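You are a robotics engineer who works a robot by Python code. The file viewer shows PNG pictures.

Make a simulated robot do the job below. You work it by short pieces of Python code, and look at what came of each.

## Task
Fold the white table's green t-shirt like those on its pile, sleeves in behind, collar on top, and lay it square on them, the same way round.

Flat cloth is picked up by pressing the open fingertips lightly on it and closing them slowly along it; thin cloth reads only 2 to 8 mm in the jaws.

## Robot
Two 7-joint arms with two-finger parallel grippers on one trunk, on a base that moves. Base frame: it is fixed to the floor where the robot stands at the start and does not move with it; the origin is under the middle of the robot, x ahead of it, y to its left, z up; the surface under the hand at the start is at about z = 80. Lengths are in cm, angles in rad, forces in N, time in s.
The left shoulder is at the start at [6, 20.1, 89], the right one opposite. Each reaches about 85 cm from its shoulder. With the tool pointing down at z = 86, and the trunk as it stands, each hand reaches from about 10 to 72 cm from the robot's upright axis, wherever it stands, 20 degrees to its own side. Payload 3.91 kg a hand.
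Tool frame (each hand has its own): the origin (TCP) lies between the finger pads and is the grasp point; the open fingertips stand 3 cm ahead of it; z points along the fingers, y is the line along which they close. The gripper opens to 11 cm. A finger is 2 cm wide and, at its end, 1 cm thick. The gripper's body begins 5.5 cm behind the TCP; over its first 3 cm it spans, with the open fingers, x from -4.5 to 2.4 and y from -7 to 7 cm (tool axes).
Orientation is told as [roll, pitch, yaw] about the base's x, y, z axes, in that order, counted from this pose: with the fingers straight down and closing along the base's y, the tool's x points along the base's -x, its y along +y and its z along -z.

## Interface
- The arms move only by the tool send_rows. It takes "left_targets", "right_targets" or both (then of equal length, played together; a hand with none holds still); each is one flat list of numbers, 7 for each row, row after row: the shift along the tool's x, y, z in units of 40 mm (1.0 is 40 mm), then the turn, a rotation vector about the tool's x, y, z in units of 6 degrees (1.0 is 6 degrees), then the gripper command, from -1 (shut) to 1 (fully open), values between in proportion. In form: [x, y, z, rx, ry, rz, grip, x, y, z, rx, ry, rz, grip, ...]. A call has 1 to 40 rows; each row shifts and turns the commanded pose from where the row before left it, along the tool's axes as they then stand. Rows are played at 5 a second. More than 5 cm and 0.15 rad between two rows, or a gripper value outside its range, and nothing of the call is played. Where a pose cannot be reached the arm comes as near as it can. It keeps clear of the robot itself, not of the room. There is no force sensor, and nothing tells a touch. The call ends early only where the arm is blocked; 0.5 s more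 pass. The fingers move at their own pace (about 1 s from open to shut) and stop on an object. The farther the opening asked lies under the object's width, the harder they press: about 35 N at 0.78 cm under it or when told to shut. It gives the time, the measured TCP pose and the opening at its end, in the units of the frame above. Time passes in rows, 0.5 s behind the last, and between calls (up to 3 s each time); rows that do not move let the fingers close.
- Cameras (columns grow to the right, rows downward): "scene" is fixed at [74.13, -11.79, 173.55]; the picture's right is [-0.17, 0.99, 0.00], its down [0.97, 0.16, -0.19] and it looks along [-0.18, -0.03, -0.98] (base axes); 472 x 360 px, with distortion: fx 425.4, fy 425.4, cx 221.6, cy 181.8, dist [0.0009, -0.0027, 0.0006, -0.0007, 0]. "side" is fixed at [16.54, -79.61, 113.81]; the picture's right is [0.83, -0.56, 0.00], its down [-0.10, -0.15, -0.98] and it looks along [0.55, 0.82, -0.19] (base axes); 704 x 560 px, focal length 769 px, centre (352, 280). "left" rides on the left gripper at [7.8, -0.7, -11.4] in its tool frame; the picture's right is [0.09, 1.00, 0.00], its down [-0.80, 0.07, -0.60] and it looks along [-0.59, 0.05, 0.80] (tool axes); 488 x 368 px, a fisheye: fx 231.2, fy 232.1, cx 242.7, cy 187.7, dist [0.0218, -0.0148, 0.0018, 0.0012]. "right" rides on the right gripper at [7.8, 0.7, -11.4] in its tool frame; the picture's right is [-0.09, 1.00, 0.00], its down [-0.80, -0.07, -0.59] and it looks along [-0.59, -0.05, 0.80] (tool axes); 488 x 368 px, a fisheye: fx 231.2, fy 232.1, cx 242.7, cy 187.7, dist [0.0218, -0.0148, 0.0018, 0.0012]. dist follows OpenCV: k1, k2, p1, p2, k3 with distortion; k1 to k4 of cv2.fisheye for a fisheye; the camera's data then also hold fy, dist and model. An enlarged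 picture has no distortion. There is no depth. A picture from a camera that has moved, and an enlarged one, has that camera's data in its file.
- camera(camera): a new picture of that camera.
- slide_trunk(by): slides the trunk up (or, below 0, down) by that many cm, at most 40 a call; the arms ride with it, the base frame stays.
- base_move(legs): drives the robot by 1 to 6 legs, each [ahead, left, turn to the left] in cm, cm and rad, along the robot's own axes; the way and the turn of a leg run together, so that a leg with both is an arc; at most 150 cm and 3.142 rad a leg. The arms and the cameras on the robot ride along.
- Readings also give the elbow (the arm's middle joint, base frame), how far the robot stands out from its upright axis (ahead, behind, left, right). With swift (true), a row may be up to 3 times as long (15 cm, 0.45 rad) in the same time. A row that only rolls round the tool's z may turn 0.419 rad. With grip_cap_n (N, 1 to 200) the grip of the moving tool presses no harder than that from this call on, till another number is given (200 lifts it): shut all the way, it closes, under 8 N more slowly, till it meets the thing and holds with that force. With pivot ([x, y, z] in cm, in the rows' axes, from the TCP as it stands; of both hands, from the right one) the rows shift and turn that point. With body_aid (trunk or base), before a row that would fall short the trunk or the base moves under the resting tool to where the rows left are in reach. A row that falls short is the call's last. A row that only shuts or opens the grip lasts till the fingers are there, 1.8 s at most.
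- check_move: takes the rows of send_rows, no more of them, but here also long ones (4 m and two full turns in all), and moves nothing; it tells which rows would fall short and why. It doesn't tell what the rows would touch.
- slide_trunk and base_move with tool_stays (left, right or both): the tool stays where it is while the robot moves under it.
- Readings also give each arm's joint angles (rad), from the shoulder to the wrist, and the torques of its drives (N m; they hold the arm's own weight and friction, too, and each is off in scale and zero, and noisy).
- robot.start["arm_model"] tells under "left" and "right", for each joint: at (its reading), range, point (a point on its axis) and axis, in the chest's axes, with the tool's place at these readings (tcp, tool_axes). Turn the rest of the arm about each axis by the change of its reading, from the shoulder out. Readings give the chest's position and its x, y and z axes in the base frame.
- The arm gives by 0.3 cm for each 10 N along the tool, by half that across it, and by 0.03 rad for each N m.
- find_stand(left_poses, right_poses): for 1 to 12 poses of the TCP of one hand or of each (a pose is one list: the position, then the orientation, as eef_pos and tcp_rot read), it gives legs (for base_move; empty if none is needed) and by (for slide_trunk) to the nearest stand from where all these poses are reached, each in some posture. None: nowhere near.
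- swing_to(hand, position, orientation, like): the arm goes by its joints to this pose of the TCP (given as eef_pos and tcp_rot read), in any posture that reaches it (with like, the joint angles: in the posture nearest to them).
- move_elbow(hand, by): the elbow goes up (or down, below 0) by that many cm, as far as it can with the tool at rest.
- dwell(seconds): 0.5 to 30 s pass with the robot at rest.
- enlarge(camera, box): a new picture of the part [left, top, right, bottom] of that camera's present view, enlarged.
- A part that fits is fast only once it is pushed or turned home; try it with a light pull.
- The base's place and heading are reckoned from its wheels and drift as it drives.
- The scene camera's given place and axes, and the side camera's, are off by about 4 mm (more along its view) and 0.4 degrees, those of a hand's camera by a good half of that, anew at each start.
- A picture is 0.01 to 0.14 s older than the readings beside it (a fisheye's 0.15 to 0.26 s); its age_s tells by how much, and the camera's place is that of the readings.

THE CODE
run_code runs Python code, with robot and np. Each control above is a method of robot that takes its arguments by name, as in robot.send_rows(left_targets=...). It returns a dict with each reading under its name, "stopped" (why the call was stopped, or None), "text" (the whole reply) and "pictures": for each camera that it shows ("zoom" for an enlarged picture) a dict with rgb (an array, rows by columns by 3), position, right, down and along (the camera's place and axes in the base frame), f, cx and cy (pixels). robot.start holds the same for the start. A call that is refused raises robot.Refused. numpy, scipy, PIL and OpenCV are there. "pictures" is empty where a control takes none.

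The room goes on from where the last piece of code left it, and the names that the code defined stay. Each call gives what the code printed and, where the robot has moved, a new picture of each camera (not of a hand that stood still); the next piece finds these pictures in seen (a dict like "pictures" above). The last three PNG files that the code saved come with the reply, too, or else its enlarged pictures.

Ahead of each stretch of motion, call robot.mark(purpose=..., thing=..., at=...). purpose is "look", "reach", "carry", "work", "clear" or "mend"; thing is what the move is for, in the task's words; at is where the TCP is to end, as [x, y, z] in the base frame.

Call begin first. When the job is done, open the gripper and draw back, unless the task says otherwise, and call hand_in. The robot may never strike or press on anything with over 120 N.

Request:
begin()

```text
The code runs in /workdir/runs/start0.
time_s: 0.0
left_eef_pos: [44.25, 5.2, 112.1]
left_tcp_rot: [0.003, 0.005, 0.003]
left_grip_width: 10.99
left_joint angles: [-0.672, 0.545, -0.049, 0.801, -0.281, 1.997, 0.541]
left_joint torques: [-4.45, -8.96, 0.68, -5.76, -0.02, -0.07, 0.05]
left_elbow: [19.7, 19.8, 119.9]
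right_eef_pos: [39.06, -35.42, 106.71]
right_tcp_rot: [0.002, 0.004, -0.004]
right_grip_width: 10.99
right_joint angles: [-0.218, 0.082, -0.283, 1.248, -0.332, 1.782, -0.136]
right_joint torques: [-2.46, -5.46, 1.2, -4.28, 0.05, 0.01, 0.02]
right_elbow: [8.7, -31.1, 120.9]
trunk travel left (down, up): [-33.4, 25.6]
robot x, y, heading: [0.55, 0.56, 0.003]
stands out: [50.0, 29.0, 30.0, 42.0]
chest position: [0.14, -0.06, 89.0]
chest axes: [[1.0, 0.0, -0.0015], [0.0, 1.0, 0.0007], [0.0015, -0.0007, 1.0]]
at 0 s; pictures: scene, right, left, side
```

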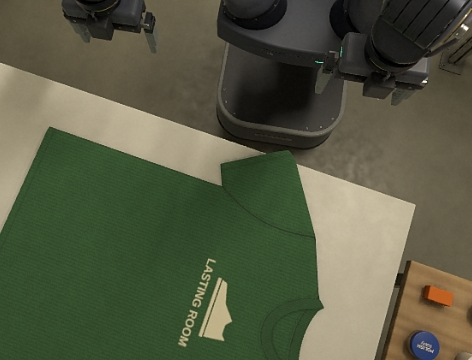

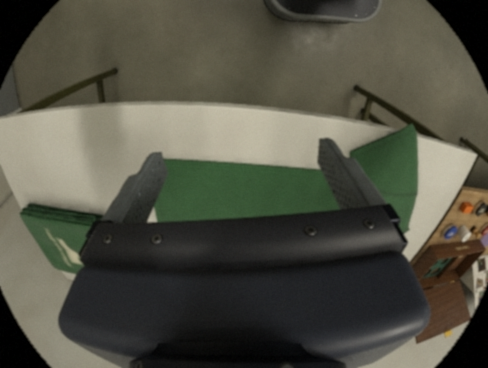

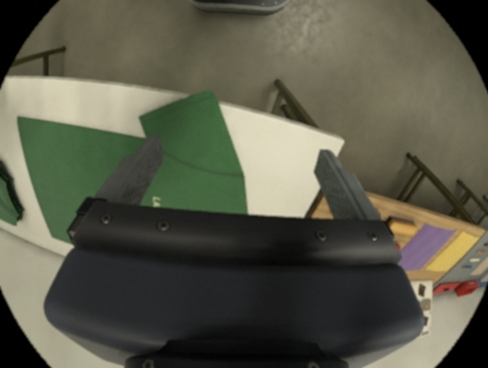

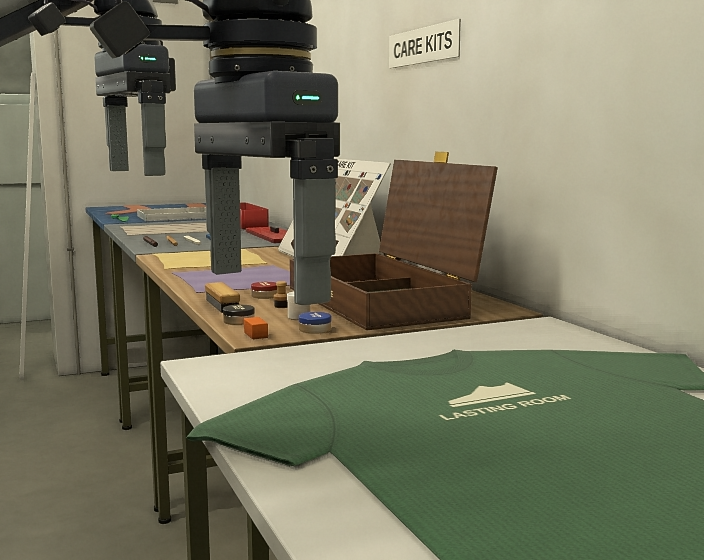

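```python
print(robot.start.keys())
print(robot.start['text'])
for k,v in robot.start['pictures'].items():
    print(k, {a:(b if a!='rgb' else b.shape) for a,b in v.items()})
print(robot.start['arm_model'])
r=robot.enlarge(camera='right', box=[0,160,160,300])
print(r['text'])
print({a:(b if a!='rgb' else b.shape) for a,b in r['pictures']['zoom'].items()})
```

```text
dict_keys(['stopped', 'text', 'time_s', 'left_eef_pos', 'left_tcp_rot', 'left_grip_width', 'left_joint angles', 'left_joint torques', 'left_elbow', 'right_eef_pos', 'right_tcp_rot', 'right_grip_width', 'right_joint angles', 'right_joint torques', 'right_elbow', 'trunk travel left (down, up)', 'robot x, y, heading', 'stands out', 'chest position', 'chest axes', 'pictures', 'arm_model'])
time_s: 0.0
left_eef_pos: [44.25, 5.2, 112.1]
left_tcp_rot: [0.003, 0.005, 0.003]
left_grip_width: 10.99
left_joint angles: [-0.672, 0.545, -0.049, 0.801, -0.281, 1.997, 0.541]
left_joint torques: [-4.45, -8.96, 0.68, -5.76, -0.02, -0.07, 0.05]
left_elbow: [19.7, 19.8, 119.9]
right_eef_pos: [39.06, -35.42, 106.71]
right_tcp_rot: [0.002, 0.004, -0.004]
right_grip_width: 10.99
right_joint angles: [-0.218, 0.082, -0.283, 1.248, -0.332, 1.782, -0.136]
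right_joint torques: [-2.46, -5.46, 1.2, -4.28, 0.05, 0.01, 0.02]
right_elbow: [8.7, -31.1, 120.9]
trunk travel left (down, up): [-33.4, 25.6]
robot x, y, heading: [0.55, 0.56, 0.003]
stands out: [50.0, 29.0, 30.0, 42.0]
chest position: [0.14, -0.06, 89.0]
chest axes: [[1.0, 0.0, -0.0015], [0.0, 1.0, 0.0007], [0.0015, -0.0007, 1.0]]
scene {'position': array([ 74.13, -11.79, 173.55]), 'right': array([-0.1663,  0.9861,  0.    ]), 'down': array([ 0.9688,  0.1634, -0.1862]), 'along': array([-0.1836, -0.031 , -0.9825]), 'f': 425.4, 'cx': 221.6, 'cy': 181.8, 'fy': 425.4, 'dist': array([ 0.0009, -0.0027,  0.0006, -0.0007,  0.    ]), 'model': 'radial', 'age_s': 0.046, 'rgb': (360, 472, 3)}
right {'position': array([ 31.35, -34.66, 118.18]), 'right': array([0.0917, 0.9958, 0.0021]), 'down': array([ 0.8026, -0.0752,  0.5919]), 'along': array([ 0.5895, -0.0525, -0.8061]), 'f': 231.2, 'cx': 242.7, 'cy': 187.7, 'fy': 232.1, 'dist': array([ 0.0218, -0.0148,  0.0018,  0.0012]), 'model': 'fisheye', 'age_s': 0.194, 'rgb': (368, 488, 3)}
left {'position': array([ 36.52,   4.42, 123.44]), 'right': array([-0.0916,  0.9957,  0.0034]), 'down': array([0.8031, 0.0719, 0.5916]), 'along': array([ 0.5888,  0.0568, -0.8062]), 'f': 231.2, 'cx': 242.7, 'cy': 187.7, 'fy': 232.1, 'dist': array([ 0.0218, -0.0148,  0.0018,  0.0012]), 'model': 'fisheye', 'age_s': 0.231, 'rgb': (368, 488, 3)}
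side {'position': array([ 16.54, -79.61, 113.81]), 'right': array([ 0.8298, -0.5581,  0.    ]), 'down': array([-0.1043, -0.155 , -0.9824]), 'along': array([ 0.5483,  0.8151, -0.1868]), 'f': 769.3, 'cx': 352.0, 'cy': 280.0, 'age_s': 0.05, 'rgb': (560, 704, 3)}
{'left': {'at': [-0.67248, 0.54402, -0.04852, 0.80128, -0.2817, 1.99596, 0.54192], 'range': [[-2.25147, 2.25147], [-1.46608, 2.05949], [-2.56563, 2.56563], [0.03491, 2.6529], [-2.86234, 2.86234], [-2.00713, 2.00713], [-3.00197, 3.00197]], 'point': [[5.89, 14.67, -15.1], [5.86, 20.2, 0.02], [9.95, 20.11, 9.29], [19.5, 19.9, 30.94], [27.32, 15.24, 35.04], [43.93, 5.33, 43.75], [43.92, 5.34, 36.75]], 'axis': [[-0.0014, 0.3436, 0.9391], [0.6233, 0.7347, -0.2678], [-0.4035, 0.0088, -0.9149], [0.5901, 0.7667, -0.2529], [-0.783, 0.4673, -0.4106], [0.5122, 0.8589, 0.0007], [0.0014, -0.0017, 1.0]], 'slides': [False, False, False, False, False, False, False], 'tcp': [43.9, 5.36, 23.25], 'tool_axes': [[-1.0, -0.0042, 0.0014], [-0.0042, 1.0, 0.0017], [-0.0014, 0.0017, -1.0]]}, 'right': {'at': [-0.21747, 0.08221, -0.28327, 1.24843, -0.33231, 1.78146, -0.13631], 'range': [[-2.25147, 2.25147], [-1.46608, 2.05949], [-2.56563, 2.56563], [0.03491, 2.6529], [-2.86234, 2.86234], [-2.00713, 2.00713], [-3.00197, 3.00197]], 'point': [[5.89, -14.57, -15.08], [5.86, -20.08, 0.05], [6.66, -23.37, 9.6], [8.53, -31.04, 31.91], [18.2, -32.4, 33.99], [38.74, -35.3, 38.4], [38.74, -35.29, 31.4]], 'axis': [[0.0014, 0.3422, -0.9396], [-0.2163, 0.9175, 0.3338], [0.0788, -0.3244, 0.9426], [0.0642, 0.9453, 0.32], [0.9686, -0.1363, 0.2082], [0.1392, 0.9903, 0.0009], [-0.0009, 0.001, -1.0]], 'slides': [False, False, False, False, False, False, False], 'tcp': [38.73, -35.27, 17.9], 'tool_axes': [[-1.0, 0.0034, 0.0009], [0.0034, 1.0, 0.001], [-0.0009, 0.001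, -1.0]]}}
0.90 times; it has an f, cx and cy of its own
{'position': array([ 31.35, -34.66, 118.18]), 'right': array([0.0917, 0.9958, 0.0021]), 'down': array([ 0.8026, -0.0752,  0.5919]), 'along': array([ 0.5895, -0.0525, -0.8061]), 'f': 208.6, 'cx': 447.2, 'cy': 40.5, 'age_s': 0.194, 'rgb': (488, 488, 3)}
at 0 s; pictures: 002_zoom.png
```

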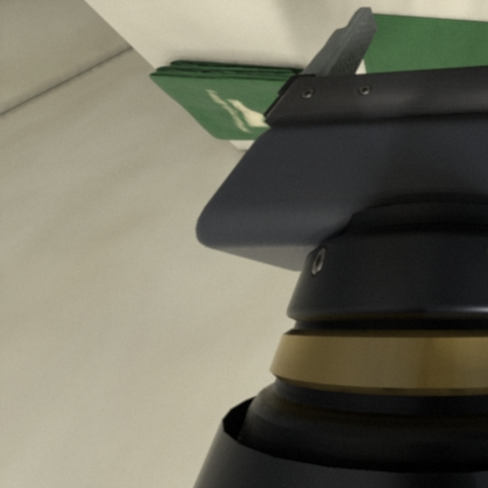

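```python
import cv2
from PIL import Image, ImageDraw
def proj(c,P):
    P=np.asarray(P,float); d=P-c['position']
    x=d@c['right']; y=d@c['down']; z=d@c['along']
    fx=c['f']; fy=c.get('fy',fx)
    m=c.get('model')
    if m=='fisheye':
        r=np.hypot(x,y); th=np.arctan2(r,z); k=c['dist']
        thd=th*(1+k[0]*th**2+k[1]*th**4+k[2]*th**6+k[3]*th**8)
        s=thd/np.maximum(r,1e-9)
        u=fx*x*s+c['cx']; v=fy*y*s+c['cy']
        bad=th>1.5
    else:
        a=x/z;b=y/z
        if m=='radial':
            k=c['dist']; r2=a*a+b*b; g=1+k[0]*r2+k[1]*r2**2+k[4]*r2**3
            a,b=a*g+2*k[2]*a*b+k[3]*(r2+2*a*a), b*g+k[2]*(r2+2*b*b)+2*k[3]*a*b
        u=fx*a+c['cx']; v=fy*b+c['cy']; bad=z<=0
    return np.stack([np.where(bad,-1e4,u),np.where(bad,-1e4,v)],-1)
def ray(c,uv):
    uv=np.asarray(uv,float)
    fx=c['f']; fy=c.get('fy',fx); m=c.get('model')
    K=np.array([[fx,0,c['cx']],[0,fy,c['cy']],[0,0,1]])
    if m=='fisheye':
        a=(uv[0]-c['cx'])/fx; b=(uv[1]-c['cy'])/fy; thd=np.hypot(a,b); k=c['dist']; th=thd
        for _ in range(30): th=thd/(1+k[0]*th**2+k[1]*th**4+k[2]*th**6+k[3]*th**8)
        s=np.sin(th)/max(thd,1e-9); d=np.array([a*s,b*s,np.cos(th)])
    elif m=='radial':
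        p=cv2.undistortPoints(uv.reshape(1,1,2),K,np.array(c['dist']))[0,0]; d=np.array([p[0],p[1],1])
    else: d=np.array([(uv[0]-c['cx'])/fx,(uv[1]-c['cy'])/fy,1])
    w=d[0]*c['right']+d[1]*c['down']+d[2]*c['along']
    return w/np.linalg.norm(w)
def hit(c,uv,z=80):
    w=ray(c,uv); return c['position']+w*(z-c['position'][2])/w[2]
def tri(*obs):
    A=np.zeros((3,3));b=np.zeros(3)
    for c,uv in obs:
        w=ray(c,uv);M=np.eye(3)-np.outer(w,w);A+=M;b+=M@c['position']
    p=np.linalg.solve(A,b)
    return p,[np.round(proj(c,p)-uv,1) for c,uv in obs]
S0=robot.start['pictures']
print('table corner',tri((S0['scene'],(415,204)),(S0['side'],(161,363)),(S0['left'],(344,139)),(S0['right'],(477,153))))
print('sleeve',tri((S0['scene'],(289,151)),(S0['side'],(188,436)),(S0['left'],(211,91)),(S0['right'],(413,124))))
print('sleeve2',tri((S0['scene'],(220,164)),(S0['side'],(297,465)),(S0['left'],(139,117))))
print('hem',tri((S0['scene'],(50,127)),(S0['left'],(18,117))))
def ortho(c,x0,x1,y0,y1,z=80,s=5,grid=10):
    # picture: up = +x , left = +y
    xs=np.arange(x1,x0,-1/s); ys=np.arange(y1,y0,-1/s)
    X,Y=np.meshgrid(xs,ys,indexing='ij')
    uv=proj(c,np.stack([X,Y,np.full_like(X,z)],-1)).astype(np.float32)
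    im=cv2.remap(c['rgb'],uv[...,0],uv[...,1],cv2.INTER_CUBIC)
    im=Image.fromarray(im); d=ImageDraw.Draw(im,'RGBA')
    if grid:
        for x in np.arange(np.ceil(x0/grid)*grid,x1,grid):
            d.line([(0,(x1-x)*s),(im.width,(x1-x)*s)],fill=(255,0,0,60)); d.text((2,(x1-x)*s),f'{x:.0f}',fill=(255,255,0))
        for y in np.arange(np.ceil(y0/grid)*grid,y1,grid):
            d.line([((y1-y)*s,0),((y1-y)*s,im.height)],fill=(255,0,0,60)); d.text(((y1-y)*s,2),f'{y:.0f}',fill=(255,255,0))
    return im
for k in ['scene','side','right']:
    ortho(S0[k],0,140,-140,50,s=5).save(f'o_{k}.png')
```

```text
table corner (array([54.06553701, 28.44991737, 79.76057502]), [array([-0.1, -1.5]), array([-4.1,  2.5]), array([-0.1,  2.8]), array([-0.6,  1.2])])
sleeve (array([46.8051056 , -0.63980577, 79.84859247]), [array([ 0.9, -0.9]), array([-3.1,  2.3]), array([-0.9,  1.3]), array([-0.4,  1.5])])
sleeve2 (array([ 52.59924699, -15.57104488,  80.40788848]), [array([ 0.9, -0.6]), array([-2.2,  3.1]), array([-1.1,  2.3])])
hem (array([ 50.47972244, -55.96528685,  79.13924123]), [array([0.3, 0.6]), array([-0.4, -0.3])])
at 0 s; pictures: o_scene.png, o_side.png, o_right.png
```

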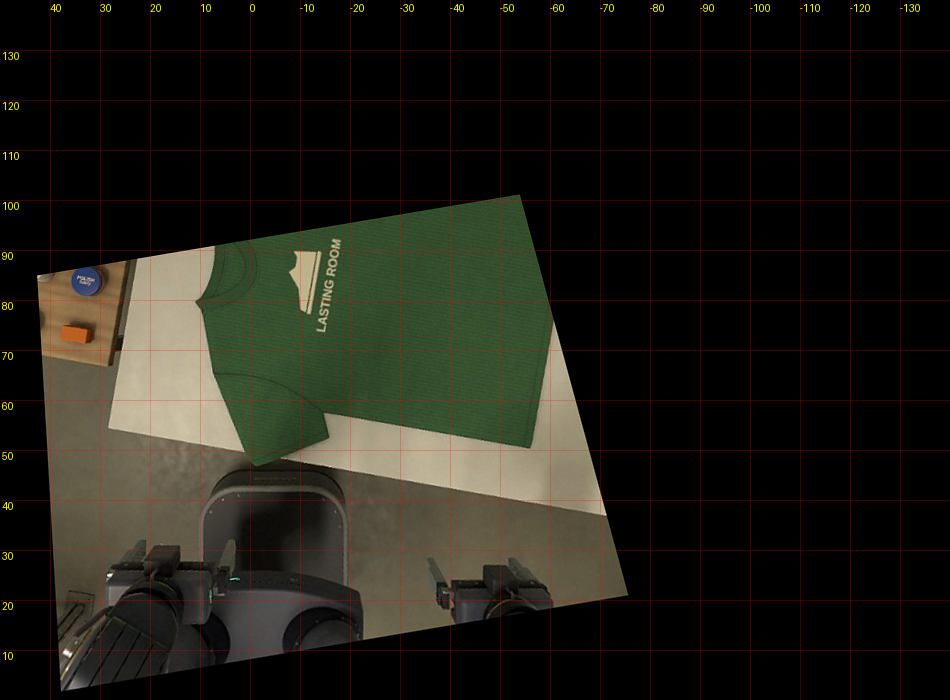

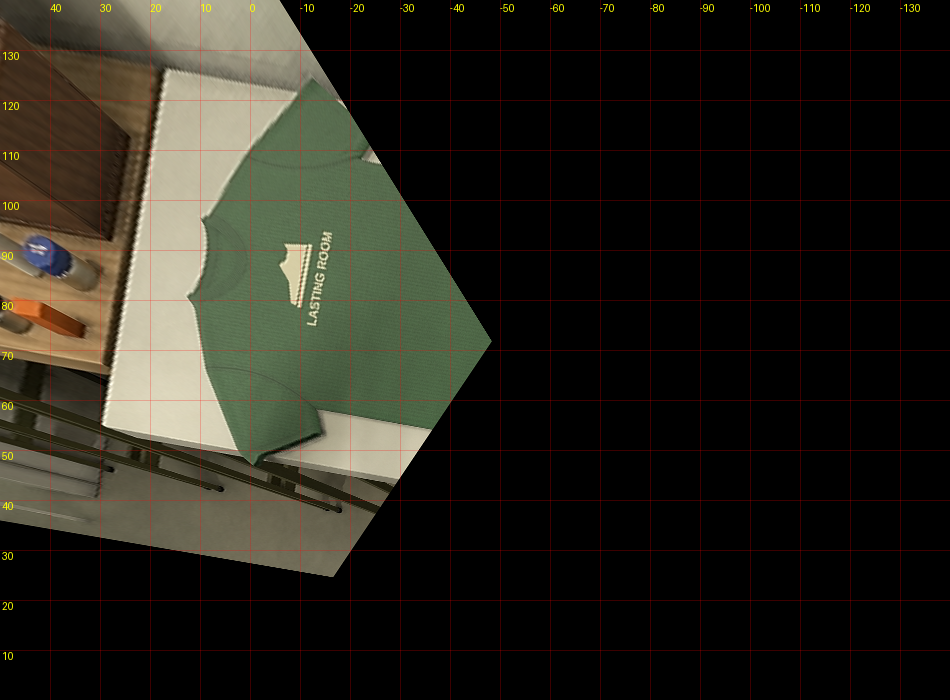

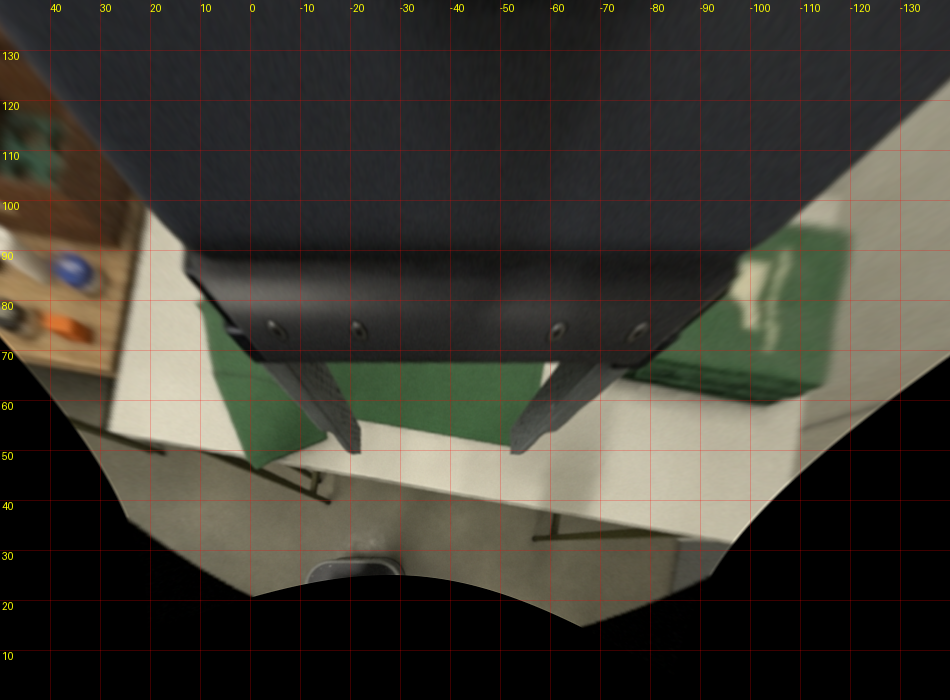

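```python
a=robot.enlarge(camera='side', box=[180,370,360,500])['pictures']['zoom']
b=robot.enlarge(camera='side', box=[340,320,520,430])['pictures']['zoom']
c=robot.enlarge(camera='right', box=[15,190,110,280])['pictures']['zoom']
```

```text
at 0 s; pictures: 003_zoom.png, 004_zoom.png, 005_zoom.png
```

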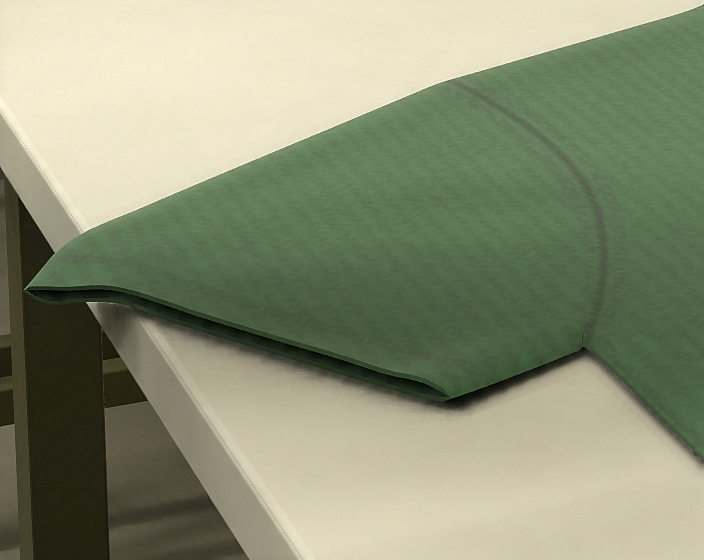

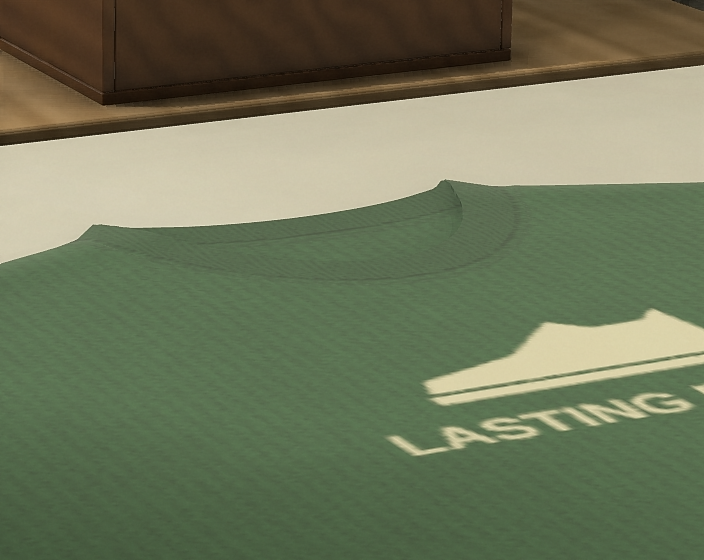

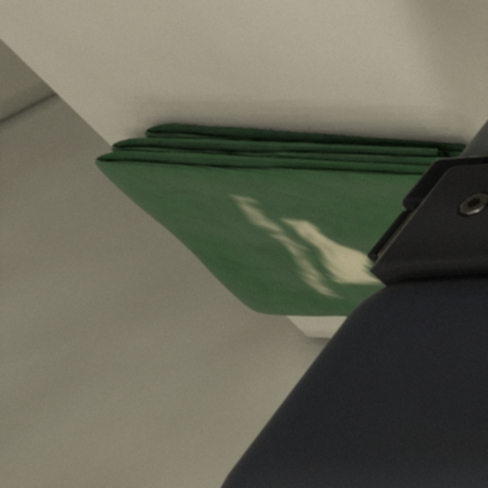

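```python
a=robot.enlarge(camera='scene', box=[0,90,150,240])['pictures']['zoom']
b=robot.enlarge(camera='scene', box=[190,130,340,280])['pictures']['zoom']
c=robot.enlarge(camera='scene', box=[230,240,380,360])['pictures']['zoom']
import os; print(os.cpu_count())
```

```text
2
at 0 s; pictures: 006_zoom.png, 007_zoom.png, 008_zoom.png
```

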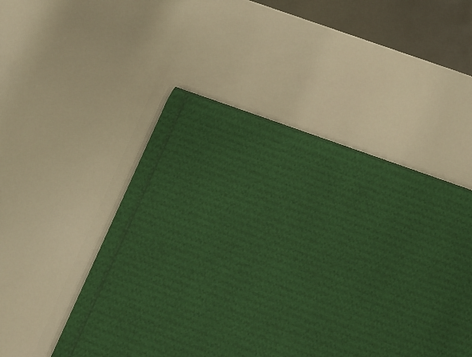

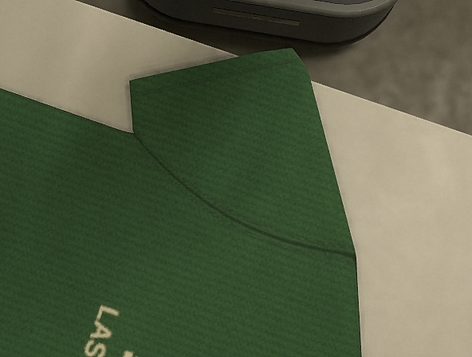

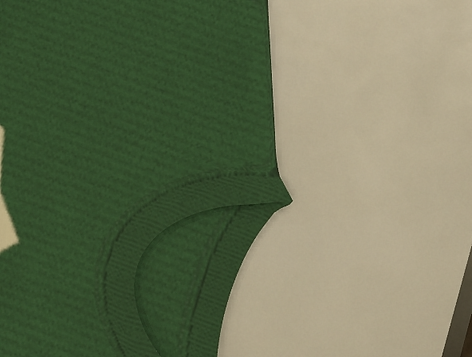

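```python
sc=S0['scene']
p1=hit(sc,(415,204),80); p2=hit(sc,(0,63),80)
print(p1,p2,np.degrees(np.arctan2(p1[0]-p2[0],p1[1]-p2[1])))
TH=-np.arctan2(p1[0]-p2[0],p1[1]-p2[1])
U=np.array([np.cos(TH),np.sin(TH),0]);V=np.array([-np.sin(TH),np.cos(TH),0]);Z=np.array([0,0,1.])
O=np.array([p1[0],p1[1],0])
def T(p): p=np.asarray(p,float)-O; return np.array([p@U,p@V,p[2]])
def B(t): t=np.asarray(t,float); return O+t[...,0:1]*U+t[...,1:2]*V+t[...,2:3]*Z
np.set_printoptions(precision=2,suppress=True,linewidth=150)
for n,cam,uv in [('hem',a,(175,87)),('hem2',a,(52,356)),('side',a,(471,190)),('pit',b,(134,133)),('cuff lo',b,(129,81)),('cuff hi',b,(291,48)),('shoulder',b,(356,256)),('neck',c,(277,170)),('collar tip',c,(292,201)),('front neck',c,(134,285)),('back neck',c,(217,356))]:
    print(n,T(hit(cam,uv,80.5)))
print('robot',T([0,0,0]))
def orthoT(c,u0,u1,v0,v1,z=80.5,s=6,grid=10):
    xs=np.arange(u1,u0,-1/s); ys=np.arange(v1,v0,-1/s)
    X,Y=np.meshgrid(xs,ys,indexing='ij')
    uv=proj(c,B(np.stack([X,Y,np.full_like(X,z)],-1))).astype(np.float32)
    im=cv2.remap(c['rgb'],uv[...,0],uv[...,1],cv2.INTER_CUBIC)
    im=Image.fromarray(im); d=ImageDraw.Draw(im,'RGBA')
    if grid:
        for x in np.arange(np.ceil(u0/grid)*grid,u1,grid):
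            d.line([(0,(u1-x)*s),(im.width,(u1-x)*s)],fill=(255,0,0,60)); d.text((2,(u1-x)*s),f'{x:.0f}',fill=(255,255,0))
        for y in np.arange(np.ceil(v0/grid)*grid,v1,grid):
            d.line([((v1-y)*s,0),((v1-y)*s,im.height)],fill=(255,0,0,60)); d.text(((v1-y)*s,2),f'{y:.0f}',fill=(255,255,0))
    return im
orthoT(S0['scene'],-20,80,-150,10).save('a.png')
orthoT(S0['side'],-20,80,-150,10).save('b.png')
orthoT(S0['right'],-20,80,-160,0,z=84).save('c.png')
```

```text
[54.4425883  28.39391116 80.        ] [ 37.16188059 -71.09762182  80.        ] 9.853415254005581
hem [ 10.59 -83.4   80.5 ]
hem2 [ 37.8  -83.64  80.5 ]
side [ 10.61 -53.08  80.5 ]
pit [ 10.46 -41.65  80.5 ]
cuff lo [  5.92 -43.75  80.5 ]
cuff hi [ -2.22 -30.33  80.5 ]
shoulder [ 14.48 -18.76  80.5 ]
neck [ 26.23 -14.41  80.5 ]
collar tip [ 27.91 -12.79  80.5 ]
front neck [ 37.02 -21.57  80.5 ]
back neck [ 39.55 -14.68  80.5 ]
robot [-48.78 -37.29   0.  ]
at 0 s; pictures: a.png, b.png, c.png
```

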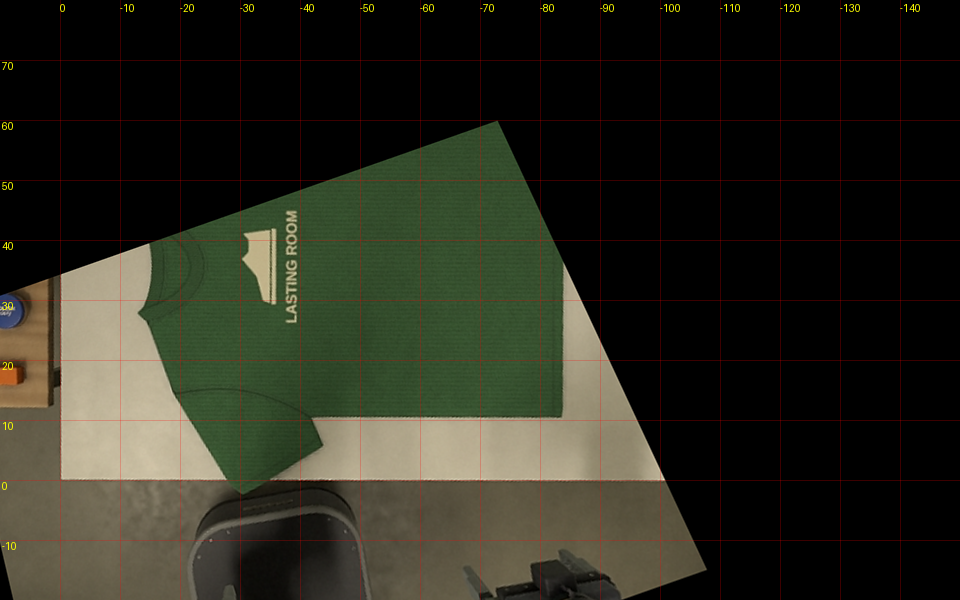

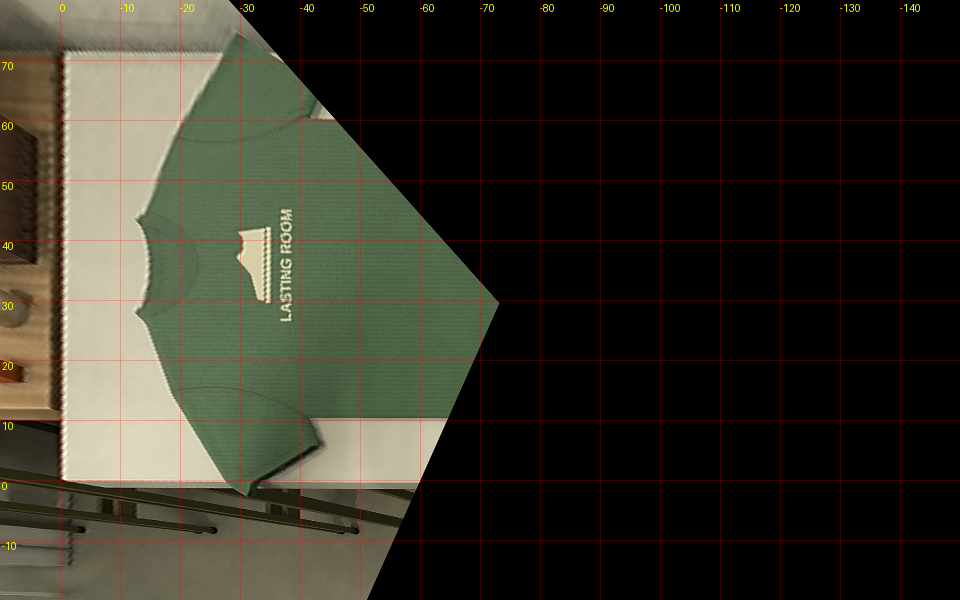

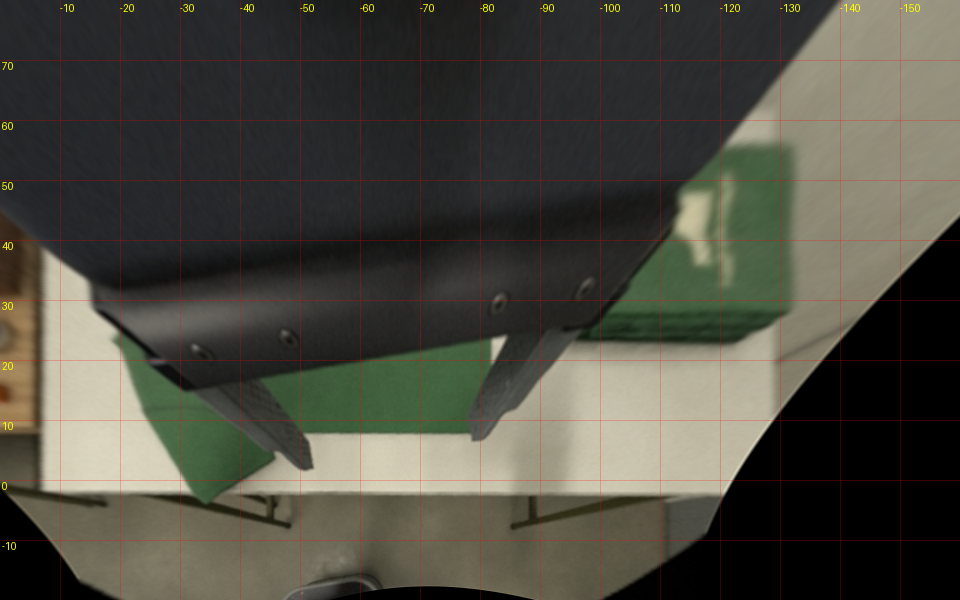

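```python
a=robot.enlarge(camera='right', box=[0,30,150,230])['pictures']['zoom']
Image.fromarray(S0['right']['rgb']).resize((1220,920),Image.BICUBIC).save('a.png')
Image.fromarray(S0['left']['rgb']).resize((1220,920),Image.BICUBIC).save('b.png')
Image.fromarray(a['rgb']).save('c.png')
```

```text
at 0 s; pictures: a.png, b.png, c.png
```

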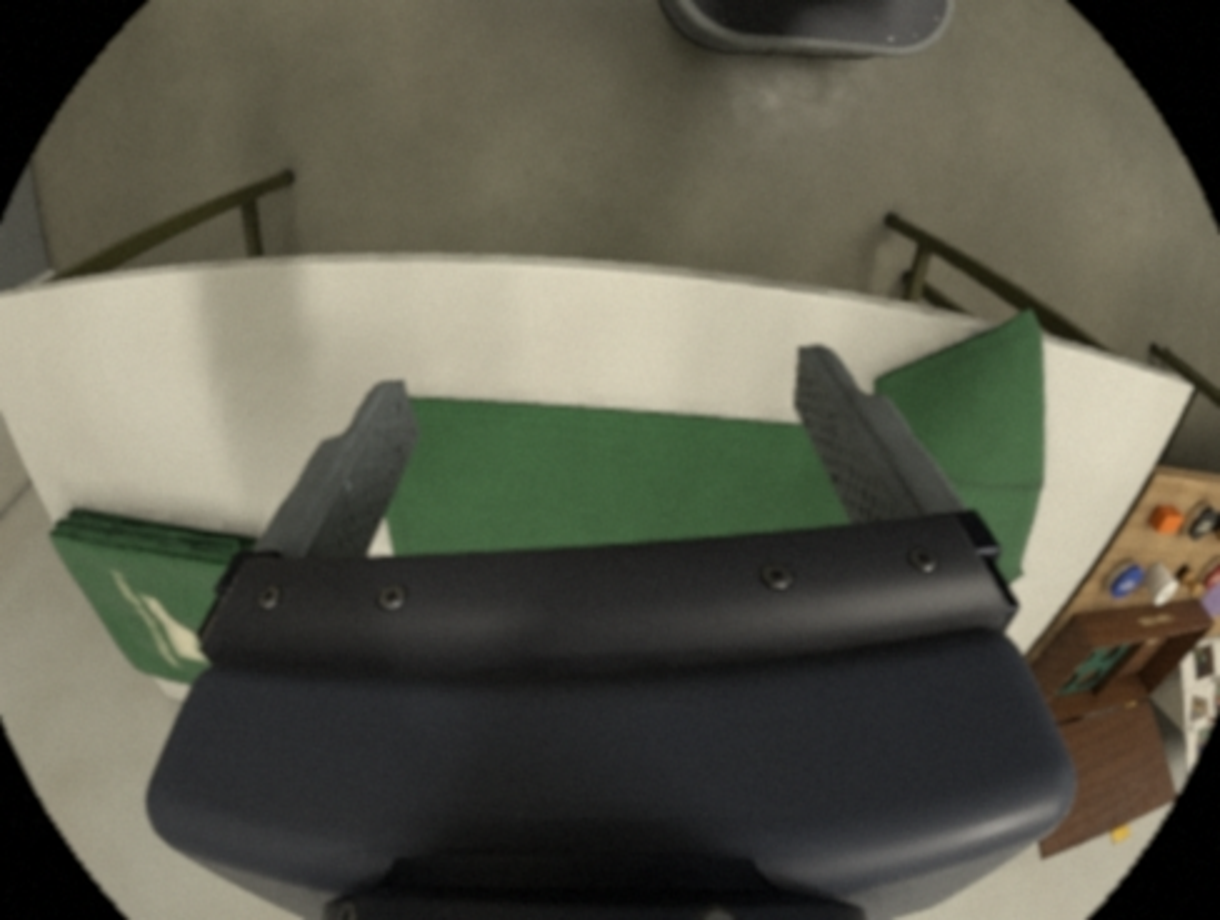

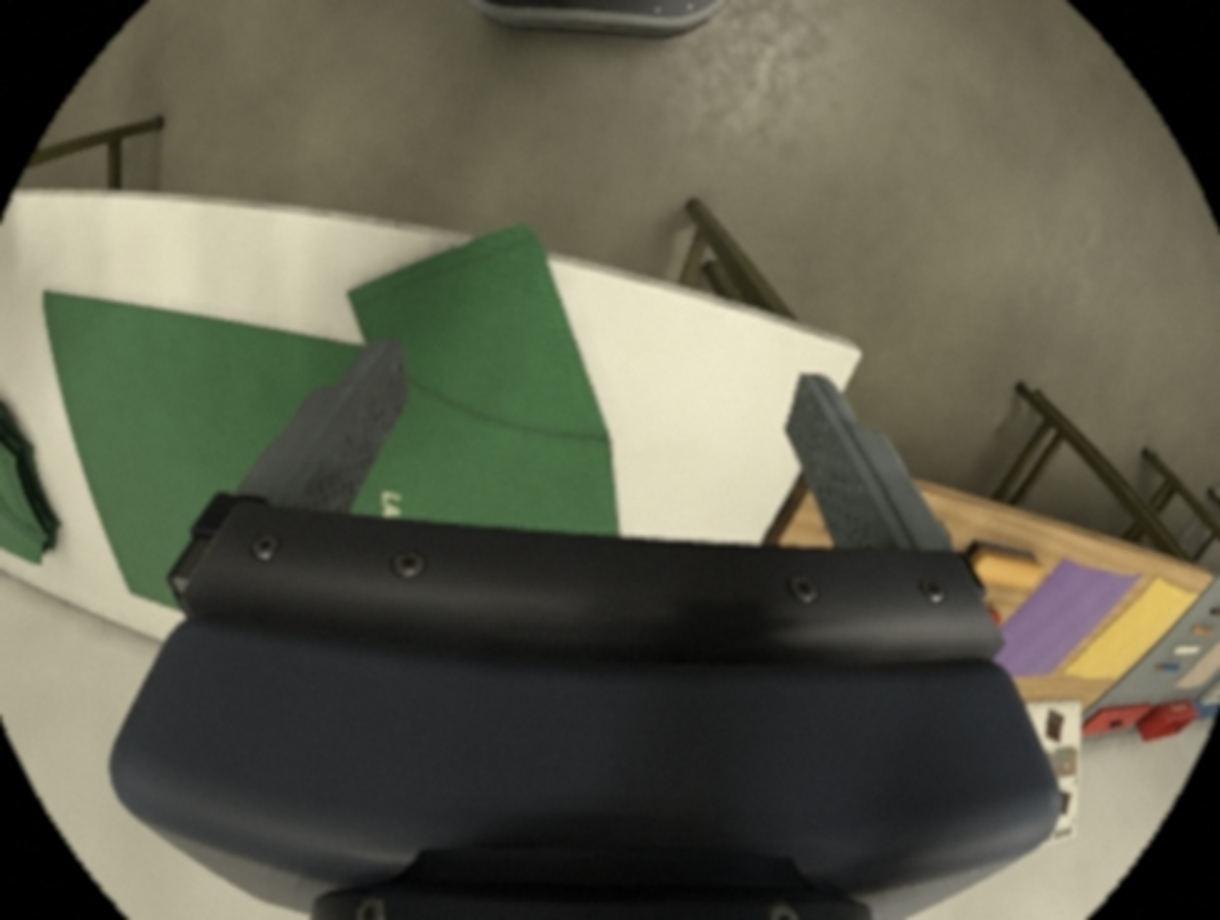

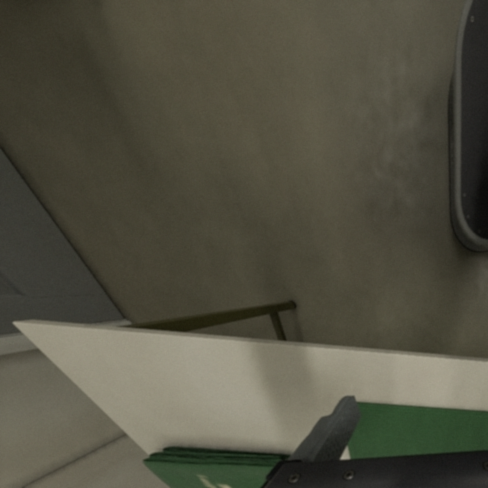

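```python
print('foot R',T(hit(a,(294,305),0)), T(hit(S0['right'],(291/2.5,177/2.5),0)))
print('foot L',T(hit(S0['right'],(888/2.5,218/2.5),0)),T(hit(S0['left'],(692/2.5,203/2.5),0)))
print('table corner R',T(hit(a,(13,321),80)))
print('wall R floor',T(hit(a,(1,149),0)),T(hit(a,(128,320),0)))
print('base front',T(hit(S0['right'],(810/2.5,55/2.5),15)), hit(S0['right'],(810/2.5,55/2.5),15))
d=robot.enlarge(camera='left', box=[0,150,90,260])['pictures']['zoom']
orthoT(S0['left'],-20,80,-160,0,z=84).save('a.png')
Image.fromarray(d['rgb']).save('b.png')
orthoT(S0['right'],-100,80,-260,40,z=0,s=3,grid=20).save('c.png')
```

```text
foot R [   3.13 -132.39    0.  ] [   3.03 -132.16    0.  ]
foot L [ 3.15 -3.89  0.  ] [ 2.49 -3.4   0.  ]
table corner R [  -0.89 -135.75   80.  ]
wall R floor [ -38.04 -222.77    0.  ] [  17.   -221.27    0.  ]
base front [-25.22 -32.53  15.  ] [24.03  0.66 15.  ]
at 0 s; pictures: a.png, b.png, c.png
```

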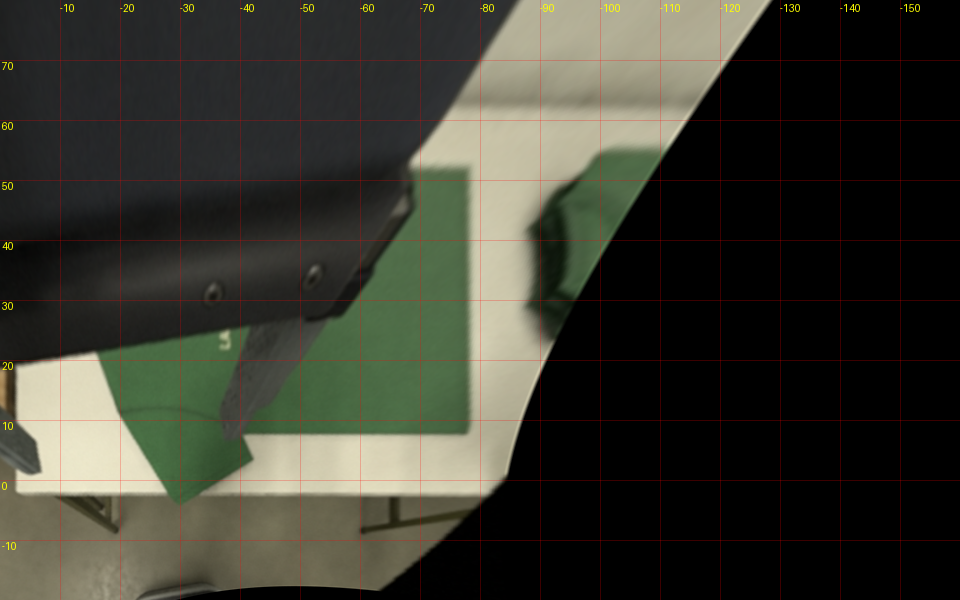

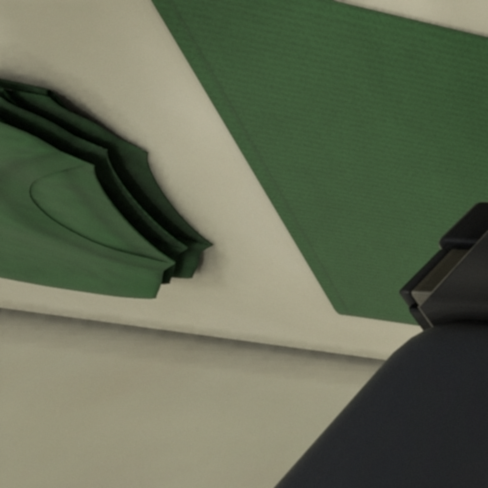

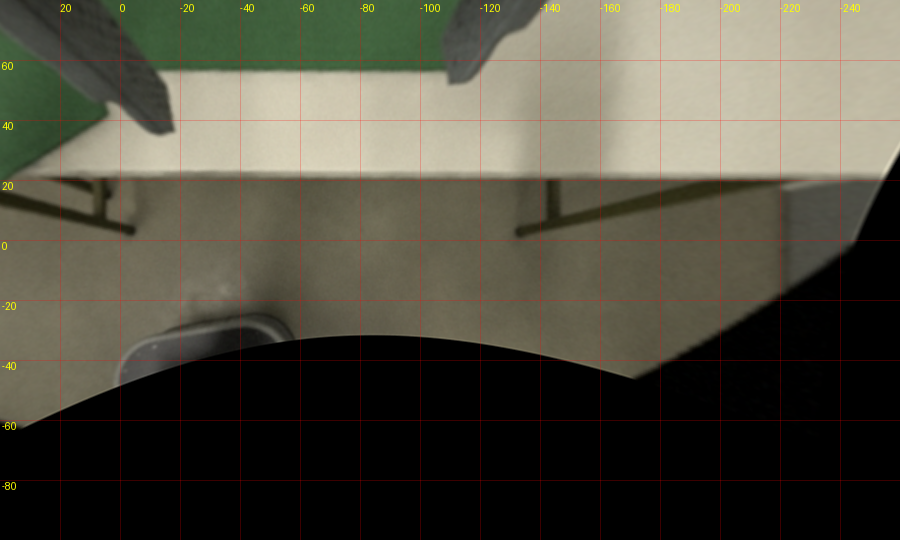

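```python
e=robot.enlarge(camera='right', box=[15,190,110,280])['pictures']['zoom']
for z in [80,82,83,84,85,86]:
    print('z',z)
    print('  top collar tips',T(hit(d,(95,165),z)),T(hit(d,(174,265),z)),'far shoulder',T(hit(d,(157,297),z)))
    print('  bottom collar tips',T(hit(d,(148,151),z)),T(hit(d,(214,244),z)),'near sh bottom',T(hit(d,(47,90),z)))
    print('  top fold corners',T(hit(e,(97,162),z)),T(hit(e,(255,311),z)),'near top edge',T(hit(e,(415,174),z)),'bottom',T(hit(e,(148,130),z)),T(hit(e,(460,145),z)))
    print('  text',T(hit(e,(233,196),z)),T(hit(e,(333,295),z)))
import shutil,importlib.util
print(shutil.which('gcc'),shutil.which('cc'),importlib.util.find_spec('numba'),importlib.util.find_spec('matplotlib'))
```

```text
z 80
  top collar tips [ 36.81 -99.98  80.  ] [  53.38 -100.39   80.  ] far shoulder [  61.51 -106.21   80.  ]
  bottom collar tips [ 33.1  -93.23  80.  ] [ 47.59 -93.42  80.  ] near sh bottom [ 27.07 -98.66  80.  ]
  top fold corners [  33.26 -139.43   80.  ] [  63.83 -139.89   80.  ] near top edge [  32.53 -105.97   80.  ] bottom [  27.91 -130.71   80.  ] [ 27.6  -99.56  80.  ]
  text [  37.92 -128.13   80.  ] [  58.59 -126.69   80.  ]
z 82
  top collar tips [ 34.5 -96.6  82. ] [ 50.29 -97.    82.  ] far shoulder [  58.05 -102.54   82.  ]
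  bottom collar tips [ 30.95 -90.17  82.  ] [ 44.78 -90.35  82.  ] near sh bottom [ 25.2  -95.35  82.  ]
  top fold corners [  30.89 -135.59   82.  ] [  59.86 -136.02   82.  ] near top edge [  30.2  -103.88   82.  ] bottom [  25.82 -127.32   82.  ] [ 25.53 -97.8   82.  ]
  text [  35.31 -124.88   82.  ] [  54.9  -123.51   82.  ]
z 83
  top collar tips [ 33.34 -94.92  83.  ] [ 48.75 -95.3   83.  ] far shoulder [  56.32 -100.71   83.  ]
  bottom collar tips [ 29.87 -88.63  83.  ] [ 43.37 -88.82  83.  ] near sh bottom [ 24.27 -93.69  83.  ]
  top fold corners [  29.71 -133.67   83.  ] [  57.87 -134.09   83.  ] near top edge [  29.03 -102.83   83.  ] bottom [  24.78 -125.63   83.  ] [ 24.49 -96.93  83.  ]
  text [  34.   -123.26   83.  ] [  53.05 -121.93   83.  ]
z 84
  top collar tips [ 32.18 -93.23  84.  ] [ 47.21 -93.61  84.  ] far shoulder [ 54.59 -98.88  84.  ]
  bottom collar tips [ 28.8 -87.1  84. ] [ 41.96 -87.28  84.  ] near sh bottom [ 23.33 -92.03  84.  ]
  top fold corners [  28.52 -131.75   84.  ] [  55.89 -132.15   84.  ] near top edge [  27.87 -101.79   84.  ] bottom [  23.74 -123.94   84.  ] [ 23.46 -96.05  84.  ]
  text [  32.69 -121.63   84.  ] [  51.2  -120.34   84.  ]
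z 85
  top collar tips [ 31.02 -91.54  85.  ] [ 45.67 -91.91  85.  ] far shoulder [ 52.87 -97.05  85.  ]
  bottom collar tips [ 27.73 -85.57  85.  ] [ 40.55 -85.74  85.  ] near sh bottom [ 22.4  -90.38  85.  ]
  top fold corners [  27.34 -129.82   85.  ] [  53.9  -130.22   85.  ] near top edge [  26.7  -100.74   85.  ] bottom [  22.69 -122.25   85.  ] [ 22.42 -95.17  85.  ]
  text [  31.39 -120.01   85.  ] [  49.35 -118.75   85.  ]
z 86
  top collar tips [ 29.86 -89.85  86.  ] [ 44.13 -90.21  86.  ] far shoulder [ 51.14 -95.22  86.  ]
  bottom collar tips [ 26.65 -84.04  86.  ] [ 39.15 -84.21  86.  ] near sh bottom [ 21.46 -88.72  86.  ]
  top fold corners [  26.15 -127.9    86.  ] [  51.92 -128.29   86.  ] near top edge [ 25.54 -99.7   86.  ] bottom [  21.65 -120.55   86.  ] [ 21.38 -94.3   86.  ]
  text [  30.08 -118.38   86.  ] [  47.5  -117.16   86.  ]
None None None None
at 0 s; pictures: 011_zoom.png
```

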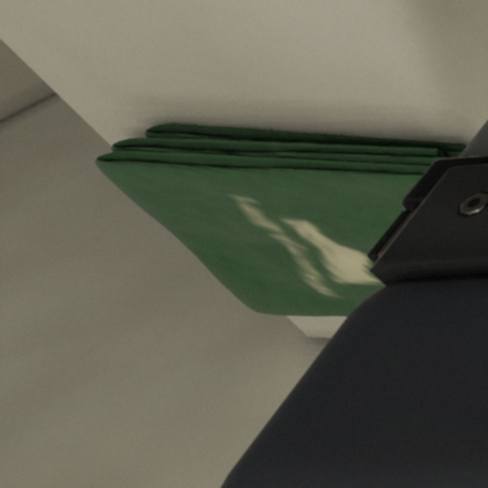

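```python
from scipy.spatial.transform import Rotation as Rot
from scipy.optimize import least_squares
AM=robot.start['arm_model']
R0=np.diag([-1.,1,-1])
def Rrpy(rpy): return Rot.from_euler('xyz',rpy).as_matrix()@R0
def rpyR(R): return Rot.from_matrix(R@R0.T).as_euler('xyz')
def rod(ax,a):
    K=np.array([[0,-ax[2],ax[1]],[ax[2],0,-ax[0]],[-ax[1],ax[0],0]]); return np.eye(3)+np.sin(a)*K+(1-np.cos(a))*K@K
def fk(h,q):
    m=AM[h]; R=np.eye(3); t=np.zeros(3); pts=[]
    for i in range(7):
        ax=np.array(m['axis'][i]); ax=ax/np.linalg.norm(ax); p=np.array(m['point'][i])
        pts.append(R@p+t)
        Ri=rod(ax,q[i]-m['at'][i]); t=t+R@(p-Ri@p); R=R@Ri
    return R@np.array(m['tcp'])+t, R@np.array(m['tool_axes']).T, np.array(pts)
def ik(h,p,R,q0=None,w=0.02):
    m=AM[h]; q0=np.array(m['at'] if q0 is None else q0); lo,hi=np.array(m['range']).T
    def f(q):
        pp,RR,_=fk(h,q); return np.r_[pp-p,30*Rot.from_matrix(RR@R.T).as_rotvec(),w*(q-q0)]
    s=least_squares(f,np.clip(q0,lo+.031,hi-.031),bounds=(lo+.03,hi-.03),max_nfev=60)
    return s.x,np.linalg.norm(s.fun[:6])
for h in ['left','right']:
    p,R,pts=fk(h,AM[h]['at']); print(np.linalg.norm(pts[3]-pts[1]),np.linalg.norm(pts[5]-pts[3]),np.linalg.norm(p-pts[5]))
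# tool orientation in table frame from finger direction z and closing axis y
def Rzy(z,y):
    z=np.array(z,float);z/=np.linalg.norm(z);y=np.array(y,float);y-=z*(y@z);y/=np.linalg.norm(y);return np.stack([np.cross(y,z),y,z],1)
def reach(h,stand,pT,RT,q0=None):
    u,v,hd,zc=stand; Rb=rod(Z,hd)
    return ik(h,Rb.T@(np.array(pT)-[u,v,zc]),Rb.T@RT,q0)
def Rpr(pitch,roll,yaw=0):
    # yaw first (about vertical), then pitch (fingers toward +u), then roll (fingers toward +v); degrees
    return rod(np.array([1.,0,0]),np.radians(roll))@rod(np.array([0,1.,0]),-np.radians(pitch))@rod(Z,np.radians(yaw))@R0
print(Rpr(30,0)[:,2],Rpr(0,30)[:,2])
for vs in [-103,-115,-125]:
  for pitch in [30,45]:
    for h in ['left','right']:
        out=[]
        for (v,z,roll) in [(-95,123,0),(-112,107,10),(-132,88,30)]:
            q,er=reach(h,(-25,vs,0,103),(53-3*np.sin(np.radians(pitch)),v,z),Rpr(pitch,roll)); out.append(round(er,1))
        print(vs,pitch,h,'far',out)
```

```text
33.79624239468051 31.196248171855537 20.500043902392015
33.79807834774042 31.19153410783125 20.50002439022939
[ 0.5   0.   -0.87] [ 0.    0.5  -0.87]
-103 30 left far [np.float64(6.0), np.float64(5.6), np.float64(15.7)]
-103 30 right far [np.float64(9.6), np.float64(0.0), np.float64(0.0)]
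-103 45 left far [np.float64(1.3), np.float64(1.3), np.float64(12.0)]
-103 45 right far [np.float64(5.1), np.float64(0.0), np.float64(0.0)]
-115 30 left far [np.float64(5.2), np.float64(1.9), np.float64(9.2)]
-115 30 right far [np.float64(13.9), np.float64(1.8), np.float64(0.0)]
-115 45 left far [np.float64(0.3), np.float64(0.0), np.float64(5.3)]
-115 45 right far [np.float64(9.8), np.float64(0.0), np.float64(0.0)]
-125 30 left far [np.float64(5.7), np.float64(0.0), np.float64(4.5)]
-125 30 right far [np.float64(18.3), np.float64(4.8), np.float64(0.0)]
-125 45 left far [np.float64(0.9), np.float64(0.0), np.float64(0.4)]
-125 45 right far [np.float64(14.6), np.float64(0.8), np.float64(0.0)]
at 0 s; pictures: none, as the robot has not moved
```

```python
def margin(h,q):
    lo,hi=np.array(AM[h]['range']).T; return np.minimum(q-lo,hi-q).min()
path=[(21.6,8,0),(21.6,0,0),(20,15,15),(15,35,35),(11,54,45),(25,40,45),(41,24,45),(26,12,45),(12.5,1,45)]
for us in [-28,-32]:
  for zc in [100,106,112]:
    print('stand',us,zc)
    for h,v,yaw in [('left',-18.7,-90),('right',-81.7,90)]:
        q=None;out=[]
        for u,hh,p in path:
            R=Rpr(p,0,yaw); tcp=np.array([u,v,80+hh])-3*R[:,2]
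            q,er=reach(h,(us,-50,0,zc),tcp,R,q); out.append(f'{er:.1f}/{margin(h,q):.2f}')
        print(' ',h,out,q)
```

```text
stand -28 100
  left ['0.0/0.86', '0.0/1.04', '0.0/0.90', '0.0/0.96', '0.0/0.57', '0.0/1.07', '0.0/1.25', '0.0/0.63', '0.0/0.17'] [ 0.15  0.41 -0.45  2.48 -0.51 -0.64 -1.65]
  right ['0.0/0.93', '0.0/1.06', '0.0/0.91', '0.0/0.95', '0.0/0.55', '0.0/1.07', '0.0/1.24', '0.0/0.63', '0.0/0.18'] [ 0.38  0.38 -0.22  2.47 -0.45 -0.59 -1.78]
stand -28 106
  left ['0.0/0.97', '0.0/1.05', '0.0/0.82', '0.0/0.78', '0.0/0.77', '0.0/1.02', '0.0/1.27', '0.0/0.59', '0.0/0.22'] [ 0.3   0.68 -0.37  2.43 -0.46 -0.87 -1.73]
  right ['0.0/1.06', '0.0/1.05', '0.0/0.82', '0.0/0.78', '0.0/0.75', '0.0/1.03', '0.0/1.27', '0.0/0.60', '0.0/0.23'] [ 0.37  0.67 -0.31  2.42 -0.47 -0.84 -1.77]
stand -28 112
  left ['0.0/1.04', '0.0/1.08', '0.0/0.76', '0.0/0.62', '0.0/0.95', '0.0/0.86', '0.0/1.20', '0.0/0.59', '0.0/0.32'] [ 0.38  0.93 -0.35  2.34 -0.44 -1.03 -1.77]
  right ['0.0/1.05', '0.0/1.08', '0.0/0.77', '0.0/0.63', '0.0/0.93', '0.0/0.87', '0.0/1.20', '0.0/0.60', '0.0/0.33'] [ 0.44  0.91 -0.3   2.33 -0.45 -1.   -1.81]
stand -32 100
  left ['0.0/0.75', '0.0/0.92', '0.0/0.98', '0.0/0.98', '0.0/0.59', '0.0/1.03', '0.0/1.05', '0.0/0.77', '0.0/0.29'] [ 0.08  0.46 -0.45  2.36 -0.47 -0.56 -1.6 ]
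  right ['0.0/0.87', '0.0/1.06', '0.0/1.05', '0.0/0.97', '0.0/0.57', '0.0/1.05', '0.0/1.04', '0.0/0.77', '0.0/0.30'] [ 0.21  0.44 -0.32  2.36 -0.44 -0.53 -1.67]
stand -32 106
  left ['0.0/0.90', '0.0/1.05', '0.0/0.96', '0.0/0.88', '0.0/0.80', '0.0/1.15', '0.0/1.16', '0.0/0.73', '0.0/0.33'] [ 0.21  0.7  -0.38  2.32 -0.42 -0.76 -1.66]
  right ['0.0/1.00', '0.0/1.17', '0.0/0.97', '0.0/0.88', '0.0/0.78', '0.0/1.15', '0.0/1.15', '0.0/0.74', '0.0/0.34'] [ 0.29  0.68 -0.31  2.31 -0.42 -0.74 -1.72]
stand -32 112
  left ['0.0/1.01', '0.0/1.03', '0.0/0.91', '0.0/0.73', '0.0/0.99', '0.0/0.99', '0.0/1.23', '0.0/0.73', '0.0/0.42'] [ 0.3   0.93 -0.34  2.24 -0.4  -0.91 -1.71]
  right ['0.0/1.12', '0.0/1.07', '0.0/0.92', '0.0/0.73', '0.0/0.97', '0.0/0.99', '0.0/1.22', '0.0/0.74', '0.0/0.43'] [ 0.37  0.91 -0.29  2.23 -0.4  -0.89 -1.76]
at 0 s; pictures: none, as the robot has not moved
```

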